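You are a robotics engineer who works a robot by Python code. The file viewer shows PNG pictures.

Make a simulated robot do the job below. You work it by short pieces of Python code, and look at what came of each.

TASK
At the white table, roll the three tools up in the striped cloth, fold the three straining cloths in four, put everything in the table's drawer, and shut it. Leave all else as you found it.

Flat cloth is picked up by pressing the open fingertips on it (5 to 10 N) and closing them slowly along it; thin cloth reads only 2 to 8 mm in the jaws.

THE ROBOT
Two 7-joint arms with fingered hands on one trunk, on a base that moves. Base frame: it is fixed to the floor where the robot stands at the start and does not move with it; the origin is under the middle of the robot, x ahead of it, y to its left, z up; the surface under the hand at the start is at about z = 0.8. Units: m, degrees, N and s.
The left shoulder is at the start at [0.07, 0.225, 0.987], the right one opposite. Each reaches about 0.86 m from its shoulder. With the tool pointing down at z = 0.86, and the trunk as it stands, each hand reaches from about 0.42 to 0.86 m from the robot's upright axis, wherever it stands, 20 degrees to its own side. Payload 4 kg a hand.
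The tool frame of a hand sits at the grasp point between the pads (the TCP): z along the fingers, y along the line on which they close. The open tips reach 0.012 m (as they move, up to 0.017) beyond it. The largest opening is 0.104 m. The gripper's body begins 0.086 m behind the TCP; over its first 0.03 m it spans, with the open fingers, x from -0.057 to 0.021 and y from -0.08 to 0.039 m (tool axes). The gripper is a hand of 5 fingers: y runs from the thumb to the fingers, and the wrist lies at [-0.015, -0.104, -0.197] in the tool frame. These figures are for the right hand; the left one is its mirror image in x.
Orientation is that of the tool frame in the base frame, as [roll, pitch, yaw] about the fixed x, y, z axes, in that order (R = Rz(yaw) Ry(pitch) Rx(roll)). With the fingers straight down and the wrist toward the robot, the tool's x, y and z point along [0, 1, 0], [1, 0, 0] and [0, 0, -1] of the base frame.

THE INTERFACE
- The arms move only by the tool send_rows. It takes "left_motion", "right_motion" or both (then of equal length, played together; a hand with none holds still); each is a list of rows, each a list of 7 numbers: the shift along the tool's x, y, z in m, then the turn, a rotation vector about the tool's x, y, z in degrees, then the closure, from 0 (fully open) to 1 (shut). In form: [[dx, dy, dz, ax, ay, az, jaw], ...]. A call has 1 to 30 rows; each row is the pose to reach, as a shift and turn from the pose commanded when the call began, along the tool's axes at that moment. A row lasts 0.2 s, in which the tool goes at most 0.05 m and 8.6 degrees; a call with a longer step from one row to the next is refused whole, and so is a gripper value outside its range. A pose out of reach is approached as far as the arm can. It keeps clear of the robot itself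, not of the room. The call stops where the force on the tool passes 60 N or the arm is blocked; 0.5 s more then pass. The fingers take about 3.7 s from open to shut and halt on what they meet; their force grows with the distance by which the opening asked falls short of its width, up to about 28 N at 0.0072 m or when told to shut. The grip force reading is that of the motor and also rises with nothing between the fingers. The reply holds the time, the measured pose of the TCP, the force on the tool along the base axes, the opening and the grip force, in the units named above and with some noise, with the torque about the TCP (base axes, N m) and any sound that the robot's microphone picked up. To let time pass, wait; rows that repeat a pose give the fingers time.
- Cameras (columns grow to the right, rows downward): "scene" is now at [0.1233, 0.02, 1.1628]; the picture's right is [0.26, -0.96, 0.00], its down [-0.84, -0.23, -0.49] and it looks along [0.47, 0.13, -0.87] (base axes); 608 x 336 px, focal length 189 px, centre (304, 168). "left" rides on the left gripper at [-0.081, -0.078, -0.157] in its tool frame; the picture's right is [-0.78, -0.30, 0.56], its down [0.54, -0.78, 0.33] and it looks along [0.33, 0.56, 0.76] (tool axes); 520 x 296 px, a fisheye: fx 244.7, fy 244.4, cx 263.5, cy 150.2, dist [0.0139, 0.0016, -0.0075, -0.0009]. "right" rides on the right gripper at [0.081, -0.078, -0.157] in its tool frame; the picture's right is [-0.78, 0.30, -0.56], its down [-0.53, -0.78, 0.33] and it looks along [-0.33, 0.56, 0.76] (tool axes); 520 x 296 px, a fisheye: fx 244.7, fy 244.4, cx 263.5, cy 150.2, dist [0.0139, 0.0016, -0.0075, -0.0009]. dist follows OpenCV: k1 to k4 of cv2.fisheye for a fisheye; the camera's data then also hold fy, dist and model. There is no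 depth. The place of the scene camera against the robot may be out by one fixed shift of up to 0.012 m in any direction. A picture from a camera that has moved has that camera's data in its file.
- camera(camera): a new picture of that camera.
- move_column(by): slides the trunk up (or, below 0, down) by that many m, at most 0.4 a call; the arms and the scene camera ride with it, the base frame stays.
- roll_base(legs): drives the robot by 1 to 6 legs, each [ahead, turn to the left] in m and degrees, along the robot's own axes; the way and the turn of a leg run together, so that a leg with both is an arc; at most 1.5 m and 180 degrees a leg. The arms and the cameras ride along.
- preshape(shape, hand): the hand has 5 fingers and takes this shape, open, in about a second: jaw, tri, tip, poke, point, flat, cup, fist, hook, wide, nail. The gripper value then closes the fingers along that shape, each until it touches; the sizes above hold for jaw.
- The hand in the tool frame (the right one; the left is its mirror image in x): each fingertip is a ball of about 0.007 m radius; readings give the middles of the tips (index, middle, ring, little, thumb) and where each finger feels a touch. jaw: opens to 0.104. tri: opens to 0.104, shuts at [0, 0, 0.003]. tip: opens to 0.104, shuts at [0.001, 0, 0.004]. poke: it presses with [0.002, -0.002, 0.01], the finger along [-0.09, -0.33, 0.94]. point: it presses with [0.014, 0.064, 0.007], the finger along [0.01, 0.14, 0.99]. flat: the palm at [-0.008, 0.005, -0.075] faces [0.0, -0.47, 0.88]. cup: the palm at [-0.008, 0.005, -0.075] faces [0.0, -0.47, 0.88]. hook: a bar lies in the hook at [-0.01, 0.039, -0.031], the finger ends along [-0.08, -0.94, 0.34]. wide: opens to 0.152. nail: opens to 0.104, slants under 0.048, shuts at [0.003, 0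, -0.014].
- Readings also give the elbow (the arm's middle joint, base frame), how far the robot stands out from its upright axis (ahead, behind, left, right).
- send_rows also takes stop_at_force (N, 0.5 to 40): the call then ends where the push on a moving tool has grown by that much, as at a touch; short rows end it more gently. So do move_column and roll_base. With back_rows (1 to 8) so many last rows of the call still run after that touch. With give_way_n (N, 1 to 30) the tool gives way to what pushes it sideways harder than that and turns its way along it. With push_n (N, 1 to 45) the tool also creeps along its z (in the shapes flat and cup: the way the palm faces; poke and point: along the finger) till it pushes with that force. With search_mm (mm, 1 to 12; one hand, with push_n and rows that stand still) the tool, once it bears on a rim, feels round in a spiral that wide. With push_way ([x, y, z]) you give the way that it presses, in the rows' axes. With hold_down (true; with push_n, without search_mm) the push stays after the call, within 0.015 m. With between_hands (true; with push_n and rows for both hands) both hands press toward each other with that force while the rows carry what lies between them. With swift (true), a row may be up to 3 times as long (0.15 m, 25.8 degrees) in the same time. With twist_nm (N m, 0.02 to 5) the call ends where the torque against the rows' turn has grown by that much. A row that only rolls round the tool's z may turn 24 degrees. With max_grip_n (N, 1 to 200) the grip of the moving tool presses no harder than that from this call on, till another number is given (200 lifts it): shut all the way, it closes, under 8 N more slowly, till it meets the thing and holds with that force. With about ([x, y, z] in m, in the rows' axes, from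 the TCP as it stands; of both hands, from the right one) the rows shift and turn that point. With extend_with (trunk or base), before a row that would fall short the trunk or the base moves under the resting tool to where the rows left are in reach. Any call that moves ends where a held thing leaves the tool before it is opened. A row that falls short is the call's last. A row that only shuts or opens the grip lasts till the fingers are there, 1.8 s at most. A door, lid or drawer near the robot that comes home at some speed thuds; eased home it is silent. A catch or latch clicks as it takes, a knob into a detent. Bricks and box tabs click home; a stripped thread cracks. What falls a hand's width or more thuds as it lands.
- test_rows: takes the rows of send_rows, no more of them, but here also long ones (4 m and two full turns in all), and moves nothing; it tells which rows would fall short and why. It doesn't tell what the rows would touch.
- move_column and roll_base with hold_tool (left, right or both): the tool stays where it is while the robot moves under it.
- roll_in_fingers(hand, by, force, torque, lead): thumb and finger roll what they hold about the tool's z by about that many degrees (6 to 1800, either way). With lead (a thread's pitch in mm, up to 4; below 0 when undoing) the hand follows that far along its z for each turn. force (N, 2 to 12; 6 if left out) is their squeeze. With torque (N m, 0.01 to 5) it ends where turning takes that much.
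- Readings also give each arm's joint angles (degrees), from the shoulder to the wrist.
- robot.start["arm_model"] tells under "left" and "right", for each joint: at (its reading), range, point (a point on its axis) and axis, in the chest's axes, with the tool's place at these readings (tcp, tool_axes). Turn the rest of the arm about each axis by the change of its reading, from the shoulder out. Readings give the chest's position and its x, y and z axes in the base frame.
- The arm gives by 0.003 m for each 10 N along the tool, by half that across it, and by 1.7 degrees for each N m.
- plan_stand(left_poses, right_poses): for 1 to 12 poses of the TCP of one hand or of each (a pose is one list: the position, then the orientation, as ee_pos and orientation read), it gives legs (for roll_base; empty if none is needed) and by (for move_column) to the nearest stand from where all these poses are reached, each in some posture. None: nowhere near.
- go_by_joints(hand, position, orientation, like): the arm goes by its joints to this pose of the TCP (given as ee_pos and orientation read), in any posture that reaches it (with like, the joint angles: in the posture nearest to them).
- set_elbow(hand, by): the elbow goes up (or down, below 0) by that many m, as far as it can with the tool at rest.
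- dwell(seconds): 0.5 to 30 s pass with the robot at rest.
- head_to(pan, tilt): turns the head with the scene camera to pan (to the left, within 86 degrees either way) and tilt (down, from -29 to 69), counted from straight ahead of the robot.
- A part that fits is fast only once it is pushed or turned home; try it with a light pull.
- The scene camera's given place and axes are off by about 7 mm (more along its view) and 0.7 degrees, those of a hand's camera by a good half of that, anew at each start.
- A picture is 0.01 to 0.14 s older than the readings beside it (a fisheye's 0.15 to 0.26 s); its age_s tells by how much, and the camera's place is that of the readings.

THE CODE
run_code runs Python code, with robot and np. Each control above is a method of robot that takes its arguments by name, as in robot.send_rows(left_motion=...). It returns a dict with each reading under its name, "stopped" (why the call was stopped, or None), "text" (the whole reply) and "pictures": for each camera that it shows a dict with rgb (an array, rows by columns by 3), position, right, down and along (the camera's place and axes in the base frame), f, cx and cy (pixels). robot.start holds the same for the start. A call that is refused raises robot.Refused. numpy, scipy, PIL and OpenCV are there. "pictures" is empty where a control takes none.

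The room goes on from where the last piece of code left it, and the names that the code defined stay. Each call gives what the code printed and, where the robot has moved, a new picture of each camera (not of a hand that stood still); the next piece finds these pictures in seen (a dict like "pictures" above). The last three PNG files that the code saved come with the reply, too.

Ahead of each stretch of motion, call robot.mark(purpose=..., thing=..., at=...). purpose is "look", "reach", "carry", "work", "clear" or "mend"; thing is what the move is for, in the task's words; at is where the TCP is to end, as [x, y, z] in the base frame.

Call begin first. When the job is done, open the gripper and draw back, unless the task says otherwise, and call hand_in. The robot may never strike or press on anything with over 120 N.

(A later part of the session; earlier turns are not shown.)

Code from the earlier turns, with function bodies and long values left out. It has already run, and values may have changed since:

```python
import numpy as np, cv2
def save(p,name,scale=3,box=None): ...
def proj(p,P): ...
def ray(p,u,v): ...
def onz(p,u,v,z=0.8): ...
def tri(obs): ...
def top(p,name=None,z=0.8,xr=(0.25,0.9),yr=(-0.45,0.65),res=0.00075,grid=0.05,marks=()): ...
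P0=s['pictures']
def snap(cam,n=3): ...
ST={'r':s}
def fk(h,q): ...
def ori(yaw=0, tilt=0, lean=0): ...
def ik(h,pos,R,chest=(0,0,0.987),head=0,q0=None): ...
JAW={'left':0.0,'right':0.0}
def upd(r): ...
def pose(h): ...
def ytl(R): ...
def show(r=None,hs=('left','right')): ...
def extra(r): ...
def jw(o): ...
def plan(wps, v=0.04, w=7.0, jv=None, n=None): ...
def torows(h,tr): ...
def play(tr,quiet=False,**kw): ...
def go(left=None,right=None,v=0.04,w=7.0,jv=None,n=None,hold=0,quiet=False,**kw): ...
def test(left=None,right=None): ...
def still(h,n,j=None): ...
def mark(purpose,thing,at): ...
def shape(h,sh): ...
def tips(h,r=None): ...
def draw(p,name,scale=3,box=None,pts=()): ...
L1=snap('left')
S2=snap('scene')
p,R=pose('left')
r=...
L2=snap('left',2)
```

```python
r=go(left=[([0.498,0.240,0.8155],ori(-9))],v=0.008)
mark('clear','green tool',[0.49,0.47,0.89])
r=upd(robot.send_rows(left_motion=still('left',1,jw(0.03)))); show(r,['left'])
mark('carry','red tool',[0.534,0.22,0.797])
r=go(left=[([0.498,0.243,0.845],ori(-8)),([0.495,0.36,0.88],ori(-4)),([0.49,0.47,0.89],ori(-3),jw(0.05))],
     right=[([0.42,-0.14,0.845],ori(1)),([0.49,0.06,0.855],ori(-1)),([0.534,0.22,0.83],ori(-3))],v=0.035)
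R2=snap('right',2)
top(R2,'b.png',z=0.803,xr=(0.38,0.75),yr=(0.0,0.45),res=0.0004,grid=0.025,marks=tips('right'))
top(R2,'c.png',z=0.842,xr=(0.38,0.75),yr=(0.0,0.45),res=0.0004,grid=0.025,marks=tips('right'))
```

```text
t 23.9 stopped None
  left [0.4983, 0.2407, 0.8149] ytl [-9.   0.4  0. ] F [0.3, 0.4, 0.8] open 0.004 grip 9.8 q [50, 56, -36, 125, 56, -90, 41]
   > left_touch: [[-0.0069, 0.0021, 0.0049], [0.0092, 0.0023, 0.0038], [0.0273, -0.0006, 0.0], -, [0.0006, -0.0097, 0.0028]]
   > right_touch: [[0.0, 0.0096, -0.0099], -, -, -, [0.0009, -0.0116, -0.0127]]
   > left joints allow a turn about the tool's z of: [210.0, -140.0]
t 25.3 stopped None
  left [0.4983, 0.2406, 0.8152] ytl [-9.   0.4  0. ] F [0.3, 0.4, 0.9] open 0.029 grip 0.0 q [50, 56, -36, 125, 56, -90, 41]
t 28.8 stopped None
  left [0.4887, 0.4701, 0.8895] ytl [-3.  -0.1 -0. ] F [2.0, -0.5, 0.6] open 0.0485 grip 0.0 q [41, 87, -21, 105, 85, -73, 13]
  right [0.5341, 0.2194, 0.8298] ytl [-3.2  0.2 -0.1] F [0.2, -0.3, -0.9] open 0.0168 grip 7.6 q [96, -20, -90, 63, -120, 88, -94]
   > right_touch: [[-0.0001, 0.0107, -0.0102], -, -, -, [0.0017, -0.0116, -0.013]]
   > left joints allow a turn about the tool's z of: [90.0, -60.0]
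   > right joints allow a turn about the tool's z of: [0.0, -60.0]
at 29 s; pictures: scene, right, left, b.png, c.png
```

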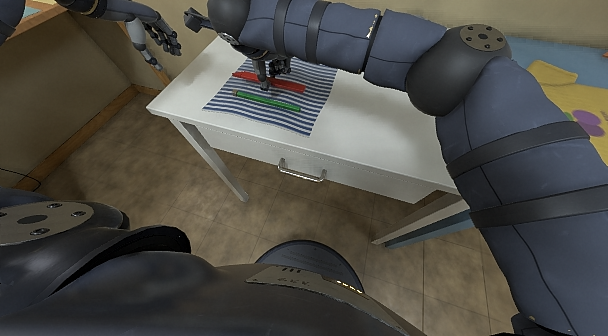

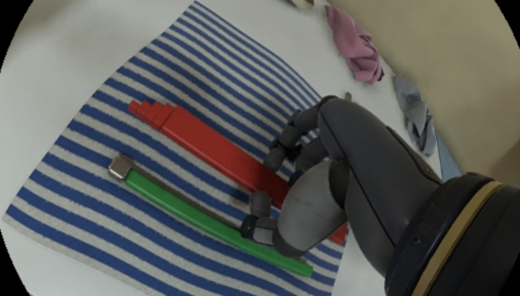

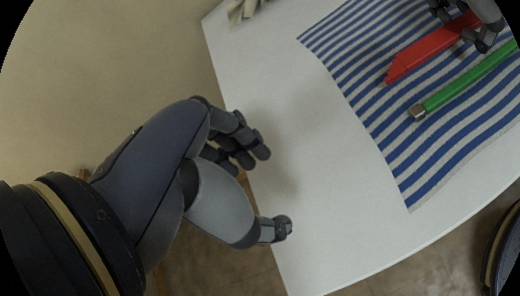

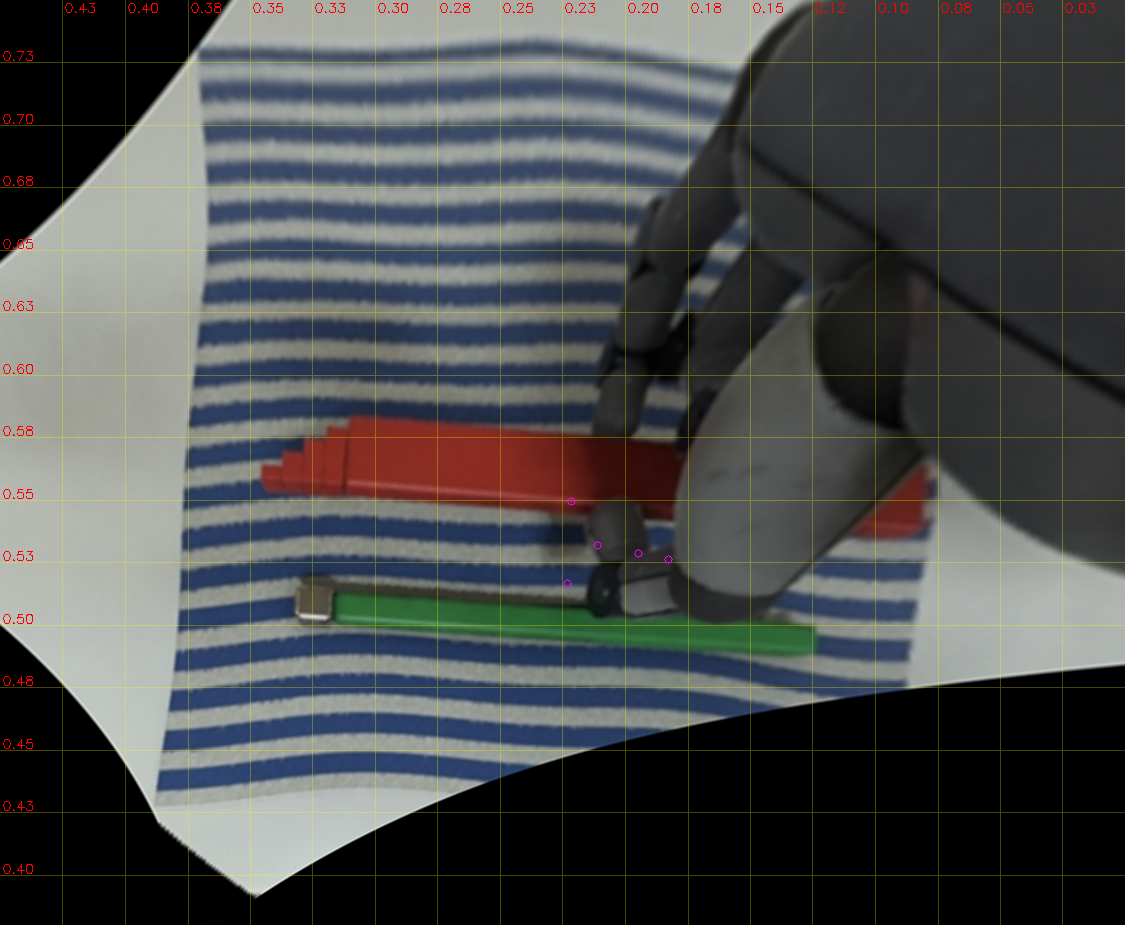

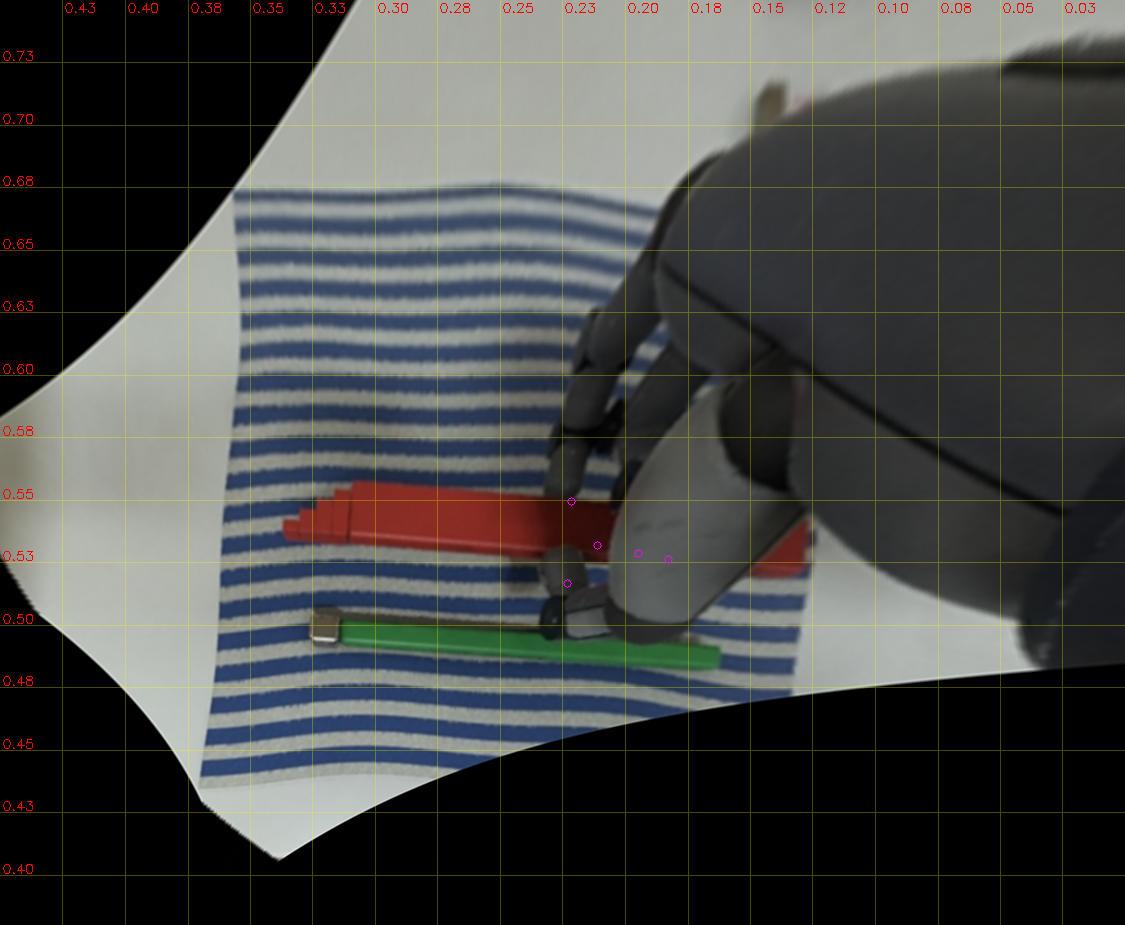

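```python
r=go(right=[([0.536,0.218,0.7975],ori(-2))],v=0.012)
mark('clear','red tool',[0.536,0.218,0.83])
r=upd(robot.send_rows(right_motion=still('right',1,jw(0.03)))); show(r,['right'])
print(onz(P0['right'],(400/3),(92/3),0.806),onz(P0['right'],(741/3),(343/3),0.81))
mark('reach','thermometer',[0.752,-0.005,0.795])
r=go(right=[([0.537,0.216,0.825],ori(-2)),([0.65,0.10,0.862],ori(-2),jw(0.038)),([0.752,-0.005,0.85],ori(-2),jw(0.04))],v=0.035)
R3=snap('right',3)
top(R3,'b.png',z=0.806,xr=(0.65,1.05),yr=(-0.2,0.3),res=0.0004,grid=0.025,marks=tips('right'))
draw(R3,'a.png',3)
```

```text
t 30.0 stopped None
  right [0.5359, 0.2189, 0.8005] ytl [-1.8 -0.1  0. ] F [0.2, -0.8, 6.4] open 0.0168 grip 7.9 q [94, -19, -93, 64, -122, 85, -93]
   > right_touch: [[0.0004, 0.0097, -0.0106], -, -, -, [0.0002, -0.019, -0.0118]]
   > right joints allow a turn about the tool's z of: [0.0, -60.0]
t 32.3 stopped None
  right [0.5359, 0.2193, 0.8011] ytl [-1.8 -0.1 -0.1] F [0.3, 0.0, 1.3] open 0.0323 grip 0.1 q [94, -19, -93, 64, -122, 85, -93]
[0.759 0.102 0.806] [ 0.749 -0.111  0.81 ]
t 35.2 stopped None
  right [0.7519, -0.0058, 0.8458] ytl [-1.8 -0.1  0. ] F [0.8, 0.9, -0.5] open 0.0406 grip 0.0 q [95, 0, -89, 40, -114, 68, -134]
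   > right joints allow a turn about the tool's z of: [20.0, -30.0]
at 35 s; pictures: scene, right, b.png, a.png
```

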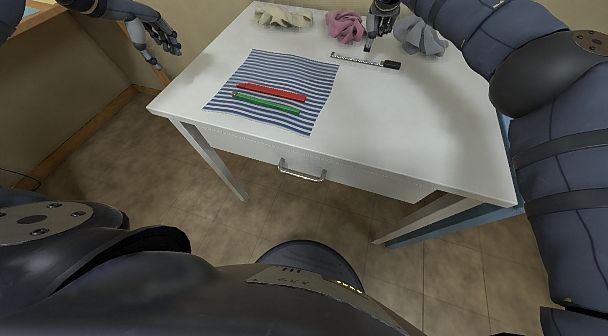

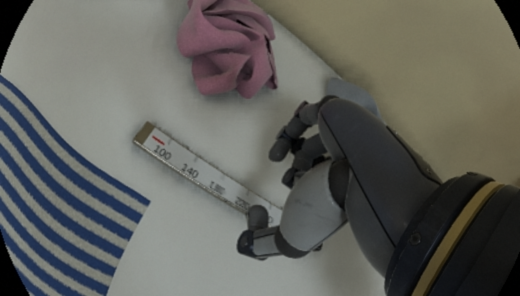

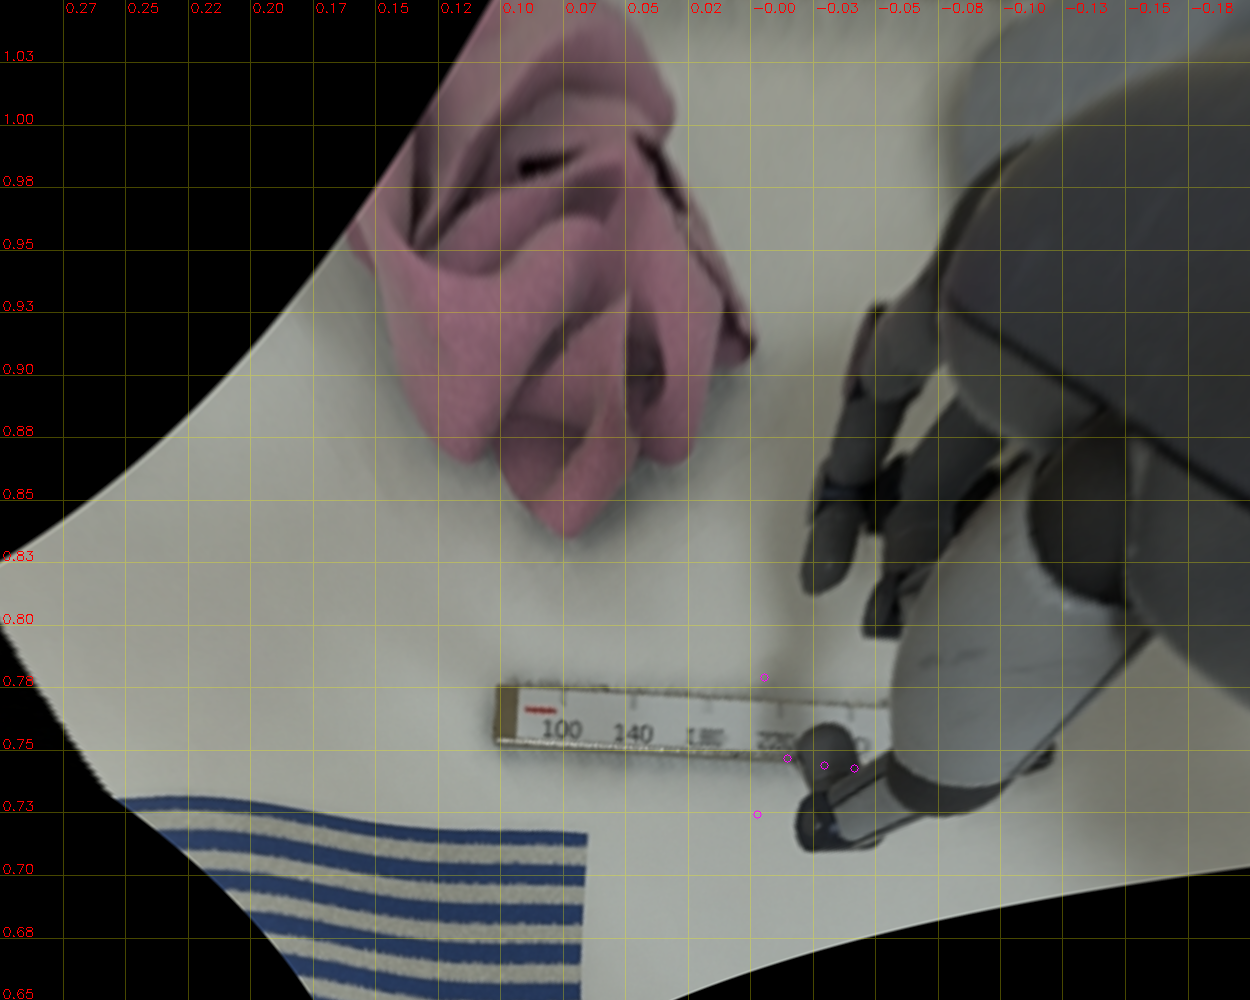

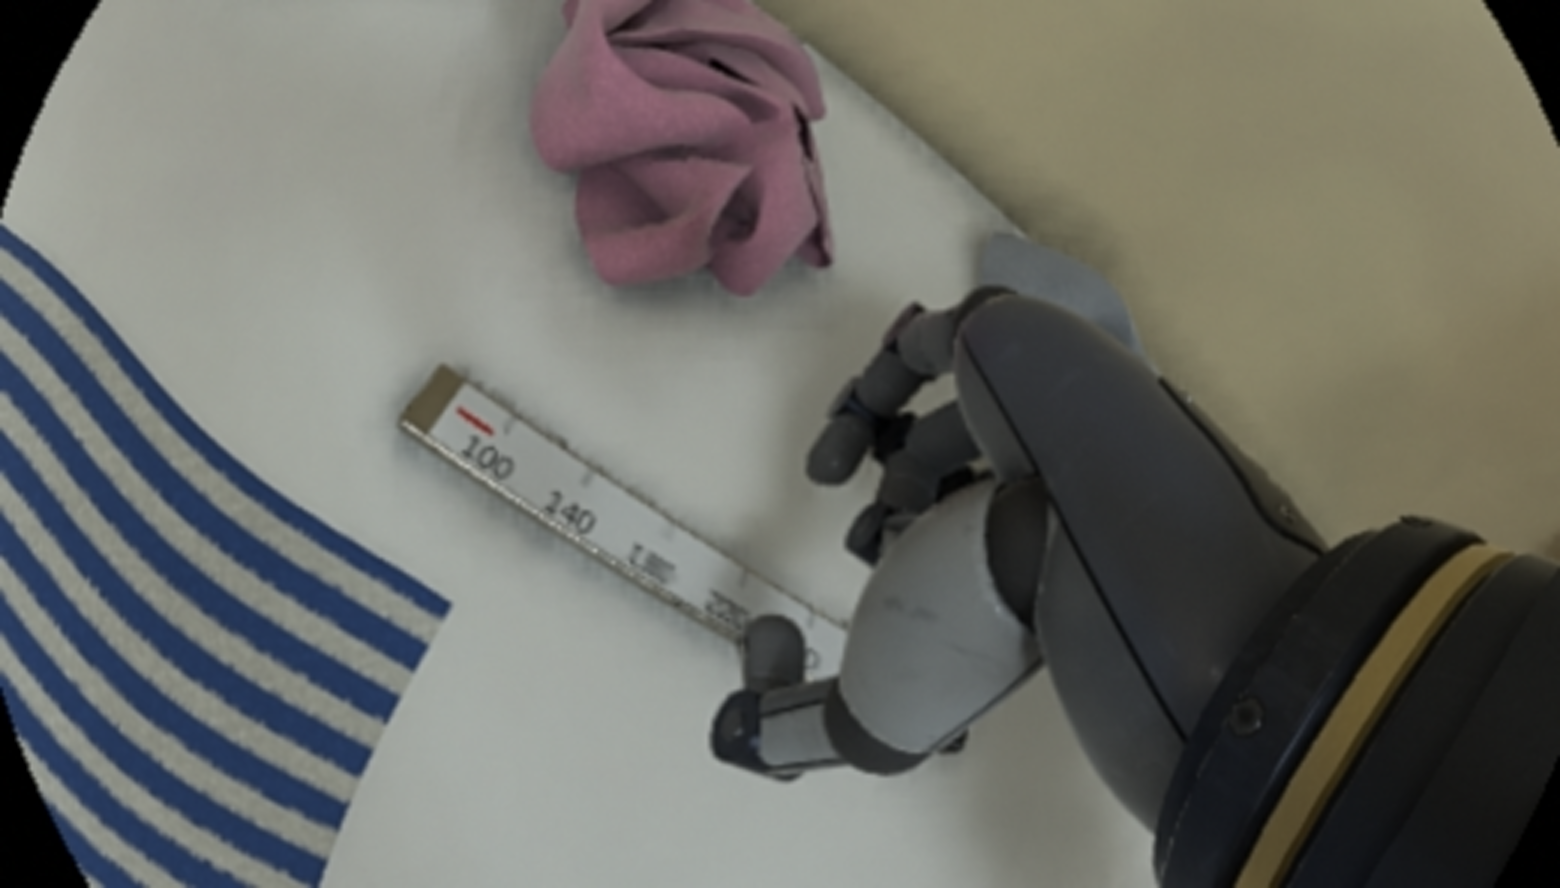

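```python
mark('reach','thermometer',[0.754,-0.008,0.793])
r=go(right=[([0.7535,-0.008,0.799],ori(-3.3))],v=0.02)
r=go(right=[([0.7535,-0.008,0.785],ori(-3.3))],v=0.003,stop_at_force=5)
print(tips('right')[[0,4]])
if r['right_ee_pos'][2]<0.796:
    r=upd(robot.send_rows(right_motion=still('right',2,1.0),max_grip_n=9,push_n=3)); show(r,['right']); extra(r)
    mark('carry','thermometer',[0.536,0.22,0.806])
    p,R=pose('right')
    r=go(right=[(p+[0,0,0.035],None)],v=0.009)
```

```text
t 37.0 stopped None
  right [0.7541, -0.0074, 0.8] ytl [-3.4  0.   0.2] F [0.3, 0.2, 0.3] open 0.0406 grip 0.1 q [91, 0, -91, 40, -116, 64, -130]
   > right joints allow a turn about the tool's z of: [20.0, -30.0]
t 38.8 stopped stopped in row 6 (right hand): the force on the tool changed by as much as was asked; the commanded pose now lies on the row's line, as far along as the tool got
  right [0.7537, -0.0078, 0.7937] ytl [-3.4 -0.1  0.2] F [0.8, -0.6, 2.2] open 0.0409 grip 0.0 q [91, 0, -91, 40, -116, 64, -129]
   > right_touch: [[0.0049, 0.0239, -0.006], -, -, -, -]
   > right joints allow a turn about the tool's z of: [20.0, -30.0]
   > stopped in row 6 (right hand): the force on the tool changed by as much as was asked; the commanded pose now lies on the row's line, as far along as the tool got
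[[ 0.781 -0.009  0.808]
 [ 0.725 -0.005  0.809]]
t 40.9 stopped None
  right [0.7534, -0.0073, 0.7937] ytl [-3.4  0.   0.2] F [0.7, -0.4, 3.7] open 0.0185 grip 8.8 q [91, 0, -91, 40, -116, 64, -130]
   > right_touch: [[-0.0006, 0.0113, -0.0107], -, -, -, [0.0011, -0.0137, -0.0109]]
   > right joints allow a turn about the tool's z of: [20.0, -30.0]
t 42.3 stopped None
  right [0.7537, -0.0077, 0.8283] ytl [-3.4  0.   0.3] F [0.0, 0.0, -2.3] open 0.0178 grip 9.1 q [94, 0, -90, 40, -114, 67, -131]
   > right_touch: [[0.0008, 0.0106, -0.0104], -, -, -, [0.0009, -0.0126, -0.0115]]
   > right joints allow a turn about the tool's z of: [20.0, -30.0]
at 42 s; pictures: scene, right
```

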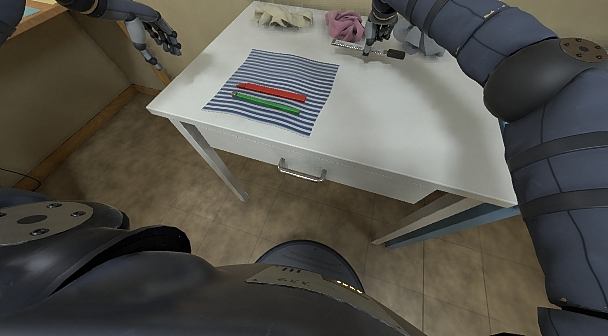

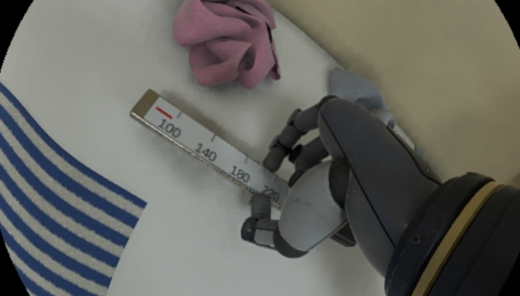

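```python
mark('carry','thermometer',[0.537,0.222,0.805])
r=go(right=[([0.66,0.09,0.852],ori(-3.3)),([0.537,0.221,0.822],ori(-3.3))],v=0.03)
R4=snap('right',2);L4=snap('left',2)
draw(R4,'a.png',3); draw(L4,'b.png',5,(320,0,520,160))
```

```text
t 45.2 stopped None
  right [0.5363, 0.2214, 0.8202] ytl [-3.5  0.1 -0.4] F [0.5, -1.1, -0.7] open 0.0178 grip 8.9 q [97, -21, -93, 62, -119, 87, -93]
   > right_touch: [[0.0014, 0.0109, -0.0103], -, -, -, [0.0012, -0.0125, -0.0121]]
   > right joints allow a turn about the tool's z of: [0.0, -60.0]
at 45 s; pictures: scene, right, a.png, b.png
```

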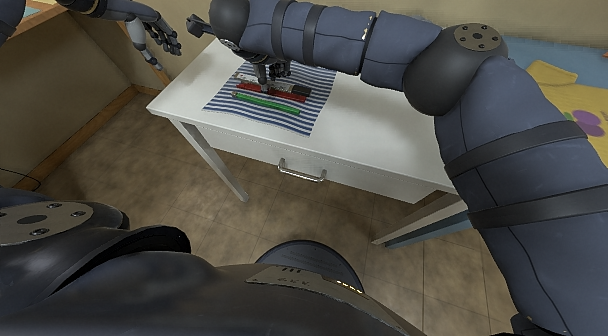

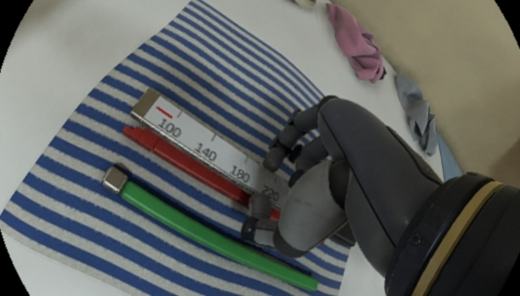

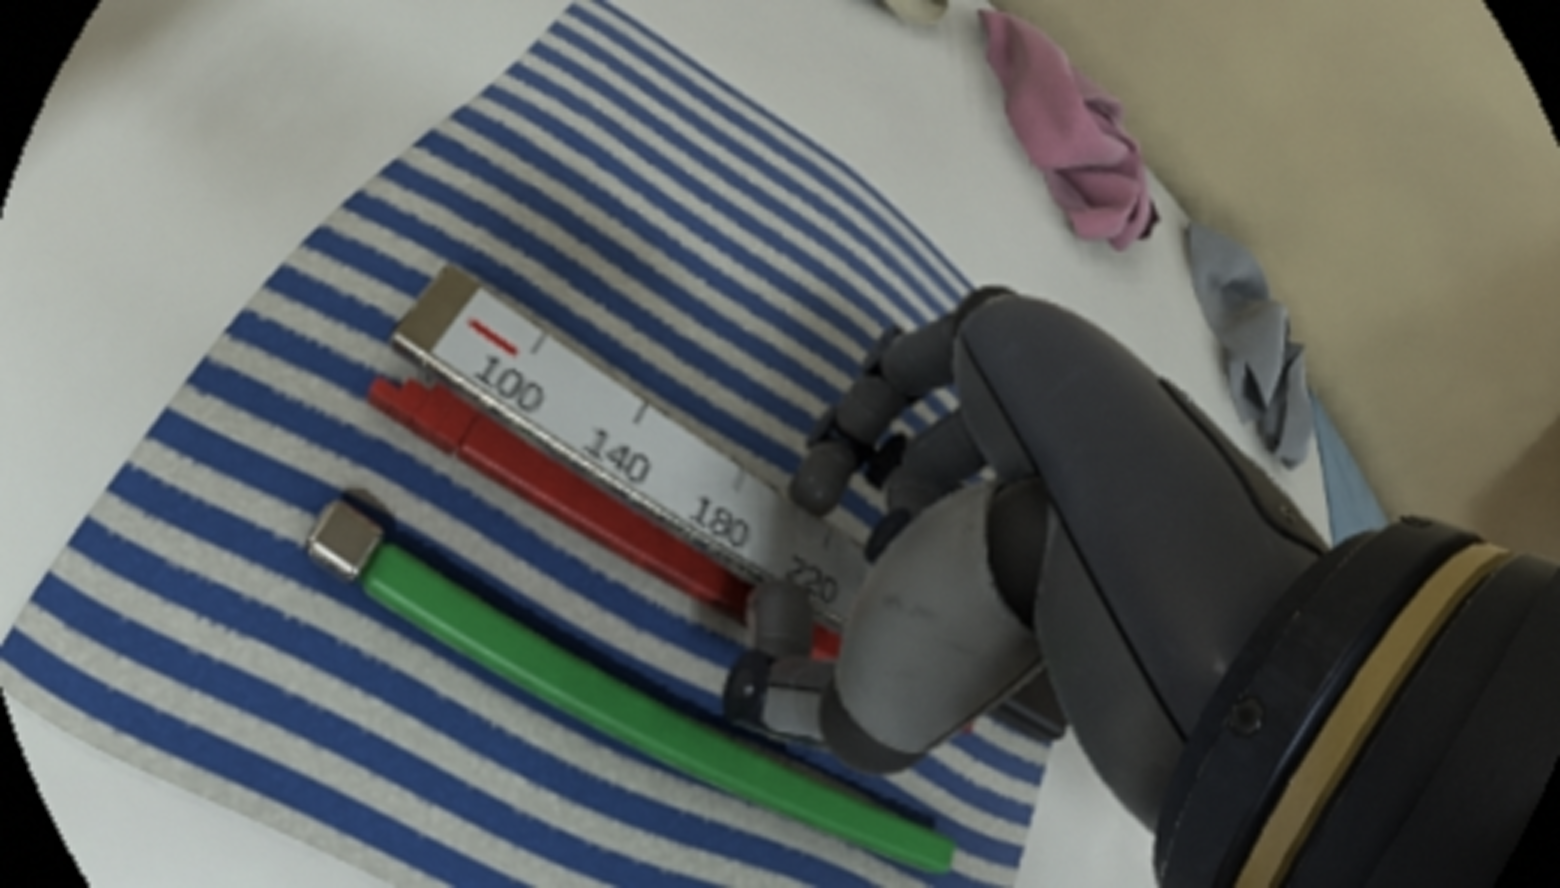

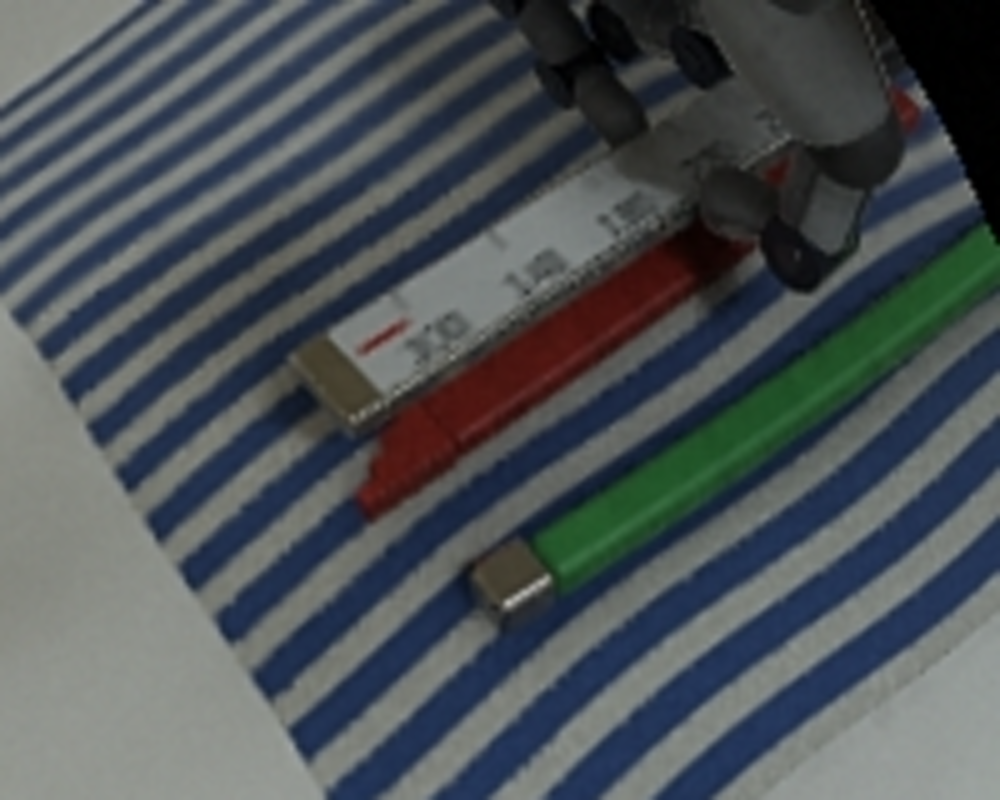

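```python
def px(u,v,scale,box=(0,0)): return (u/scale-.5+box[0], v/scale-.5+box[1])
a=tri([(R4,*px(396,334,3)),(L4,*px(351,418,5,(320,0)))]);b=tri([(R4,*px(372,392,3)),(L4,*px(366,506,5,(320,0)))])
print('thermo near corner',a,'red near corner',b)
dx=float(np.clip(b[0][0]-a[0][0],-0.006,0.006)); print(dx)
p,R=pose('right')
r=go(right=[([p[0]+dx,0.221,0.8065],ori(-3.3))],v=0.006)
mark('clear','thermometer',[0.536,0.2,0.85])
r=upd(robot.send_rows(right_motion=still('right',1,jw(0.034)))); show(r,['right'])
```

```text
thermo near corner (array([0.53 , 0.332, 0.849]), [0.0006851942903941443, 0.0006851942903940691]) red near corner (array([0.528, 0.334, 0.82 ]), [0.0005500531529367405, 0.0005500531529367085])
-0.0010928504577302212
t 46.5 stopped None
  right [0.5357, 0.2207, 0.807] ytl [-3.  -0.2  0.2] F [0.9, 0.6, 0.0] open 0.0178 grip 8.8 q [96, -20, -94, 64, -120, 85, -91]
   > right_touch: [[0.0012, 0.0108, -0.0102], -, -, -, [0.0017, -0.0127, -0.0113]]
   > right joints allow a turn about the tool's z of: [0.0, -70.0]
t 48.0 stopped None
  right [0.5357, 0.2208, 0.8071] ytl [-3.  -0.2  0.2] F [0.9, 0.6, 0.8] open 0.0347 grip 0.0 q [96, -20, -94, 64, -120, 85, -91]
at 48 s; pictures: scene, right
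```

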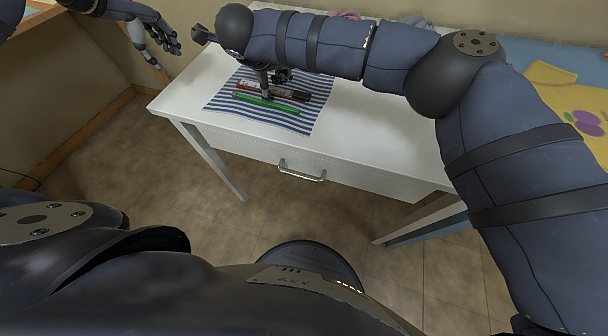

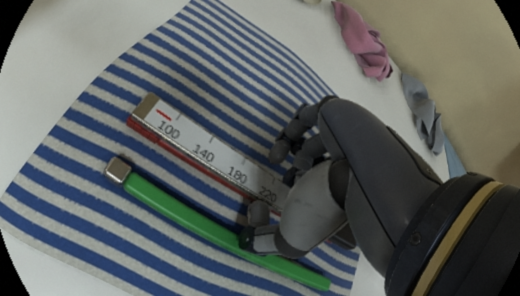

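```python
def test(left=None,right=None):
    args={h+'_motion':torows(h,[(np.array(a[0],float),a[1],0) for a in l]) for h,l in (('left',left),('right',right)) if l is not None}
    t=robot.test_rows(**args)['text']
    print('  '+' | '.join(l for l in t.split('\n') if 'fingertips at the last' not in l))
for half,ln in ((0.11,0),(0.10,0),(0.09,0),(0.09,10),(0.08,10),(0.07,10),(0.06,10)):
    print(half,ln)
    test(left=[([0.5,0.228+half,0.83],ori(-3,0,-ln))],right=[([0.5,0.228-half,0.83],ori(-3,0,ln))])
for x in (0.48,0.52):
  print('x',x)
  test(left=[([x,0.308,0.83],ori(-3,t,-10)) for t in (0,-20,-40,0,30,45,55,65)],right=[([x,0.148,0.83],ori(-3,t,10)) for t in (0,-20,-40,0,30,45,55,65)])
```

```text
0.11 0
  every row is in reach
0.1 0
  every row is in reach
0.09 0
  every row is in reach
0.09 10
  every row is in reach
0.08 10
  every row is in reach
0.07 10
  every row is in reach
0.06 10
  every row is in reach
x 0.48
  every row is in reach
x 0.52
  right hand would fall short: row 8 (row 8: joint 2 at its end (1 is at the shoulder); short by 0.0 m and 8.0 degrees; no clear posture reaches the last pose from here; it does with the base 0.1 m ahead and 0.0 to the left; it does with the tool turned by [13.0, -1.0, -27.0] degrees about the base axes; with extend_with the robot looks for a place from which the rows are in reach)
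at 48 s; pictures: scene
```

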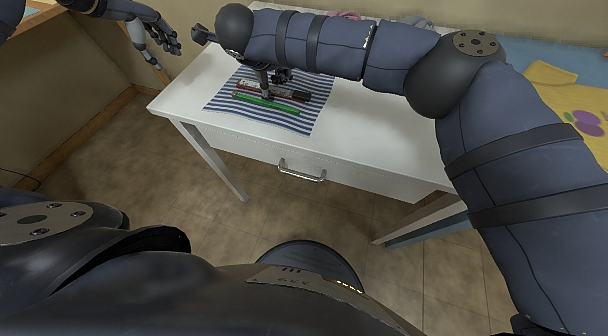

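```python
r=go(right=[([0.535,0.215,0.835],ori(-3)),([0.48,0.15,0.865],ori(-3,0,2))],v=0.035,quiet=True)
mark('reach','striped cloth',[0.43,0.118,0.814])
shape('right','jaw')
r=go(left=[([0.450,0.347,0.845],ori(-1,0,-4),jw(0.022))],right=[([0.430,0.118,0.845],ori(-6,0,4),jw(0.022))],n=9)
Ra=snap('right',2);La=snap('left',2)
top(La,'a.png',z=0.802,xr=(0.37,0.62),yr=(0.03,0.43),res=0.0003,grid=0.025,marks=np.r_[tips('left'),tips('right')])
top(Ra,'b.png',z=0.802,xr=(0.37,0.62),yr=(0.03,0.43),res=0.0003,grid=0.025,marks=np.r_[tips('left'),tips('right')])
```

```text
t 52.8 stopped None
  left [0.4501, 0.3469, 0.845] ytl [-1.1  0.  -3.9] F [2.2, 2.2, 1.7] open 0.0241 grip 0.0 q [37, 87, -24, 128, 75, -70, 41]
  right [0.4304, 0.1175, 0.845] ytl [-5.7  0.1  4.1] F [1.2, 0.8, 0.5] open 0.0244 grip 0.0 q [101, 0, -90, 107, -115, 98, -68]
   > left joints allow a turn about the tool's z of: [200.0, -130.0]
   > right joints allow a turn about the tool's z of: [90.0, -80.0]
at 53 s; pictures: scene, right, left, a.png, b.png
```

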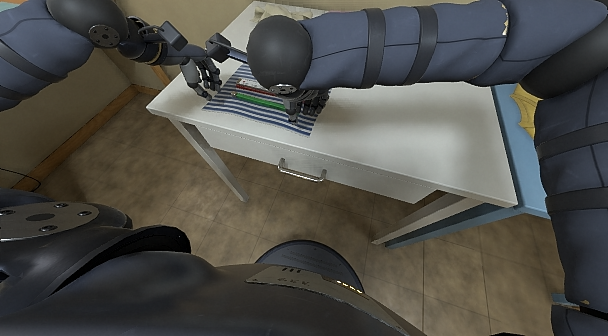

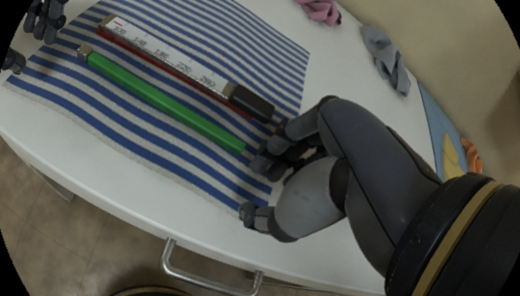

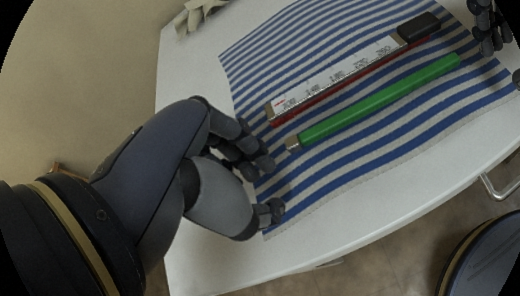

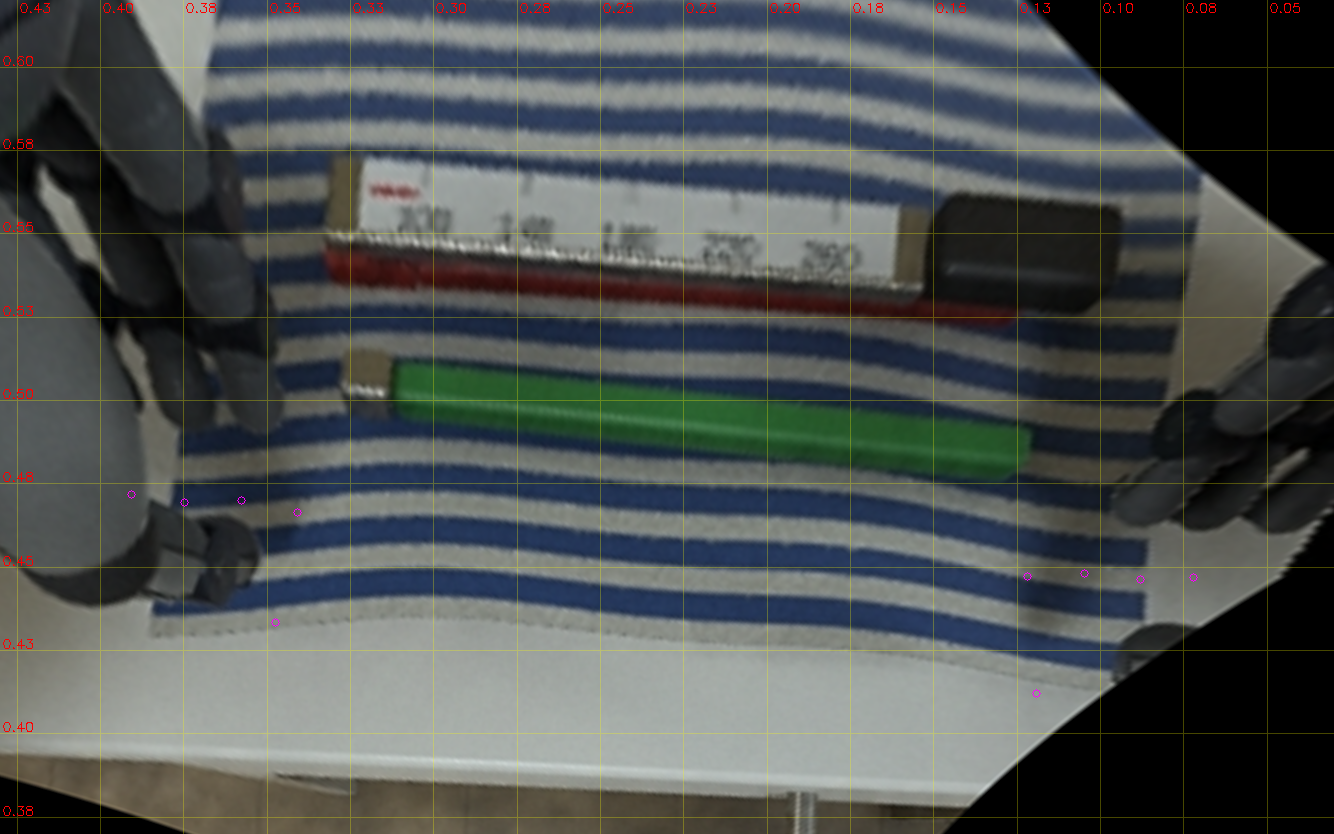

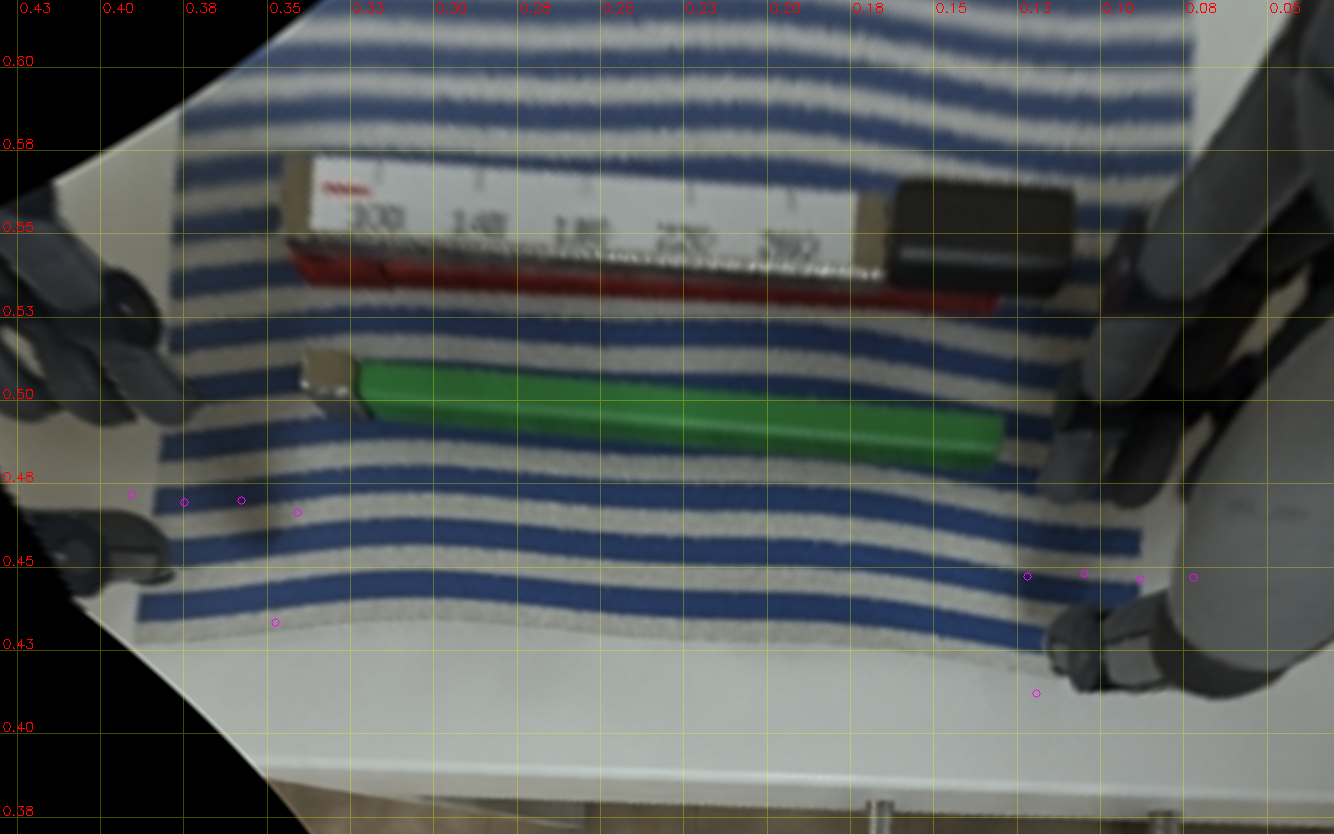

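```python
def press_close(hs,push=7,n=6,grip=28,wait=4):
    a={h+'_motion':still(h,wait)+[[0,0,0,0,0,0,float(j)] for j in np.linspace(JAW[h],1,n+1)[1:]]+[[0,0,0,0,0,0,1.0]] for h in hs}
    for h in hs: JAW[h]=1.0
    r=upd(robot.send_rows(**a,push_n=push,max_grip_n=grip)); show(r,hs); extra(r); return r
r=go(left=[([0.450,0.345,0.816],None)],right=[([0.4355,0.119,0.816],None)],v=0.015)
r=press_close(['left','right'])
print(r['left_fingertips'],r['right_fingertips'])
Ra=snap('right',2);La=snap('left',2)
draw(La,'a.png',6,(180,110,380,290)); draw(Ra,'b.png',6,(150,110,350,290))
```

```text
t 53.8 stopped None
  left [0.4501, 0.3451, 0.8163] ytl [-1.1  0.  -3.9] F [0.3, 0.0, 1.0] open 0.0224 grip 0.2 q [33, 89, -27, 128, 71, -64, 43]
  right [0.4353, 0.1197, 0.8156] ytl [-5.6  0.1  4.1] F [1.9, -0.2, 1.6] open 0.0228 grip 0.0 q [99, -1, -93, 106, -118, 96, -67]
   > left joints allow a turn about the tool's z of: [210.0, -130.0]
   > right joints allow a turn about the tool's z of: [90.0, -80.0]
t 55.7 stopped stopped in row 6 (left hand): the held thing left the tool; the commanded pose is now the measured one
  left [0.4499, 0.3445, 0.8118] ytl [-1.1 -0.2 -3.8] F [0.9, 1.3, 4.9] open 0.0142 grip 0.1 q [33, 89, -28, 128, 70, -64, 44]
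  right [0.4354, 0.1192, 0.8114] ytl [-5.6  0.   4.1] F [1.5, 0.1, 1.6] open 0.0119 grip 14.4 q [99, -1, -93, 106, -118, 95, -67]
   > left joints allow a turn about the tool's z of: [210.0, -140.0]
   > right joints allow a turn about the tool's z of: [90.0, -80.0]
   > stopped in row 6 (left hand): the held thing left the tool; the commanded pose is now the measured one
[[-0.0053, 0.0138, 0.0042], [0.0101, 0.0123, 0.0033], [0.0272, 0.015, 0.0004], [0.0418, 0.0159, -0.0121], [0.0001, -0.0149, 0.0017]] [[0.004, 0.0081, 0.0021], [-0.0108, 0.0105, 0.0014], [-0.0283, 0.0096, 0.0], [-0.0426, 0.0125, -0.0119], [0.0013, -0.0023, -0.0004]]
at 56 s; pictures: scene, right, left, a.png, b.png
```

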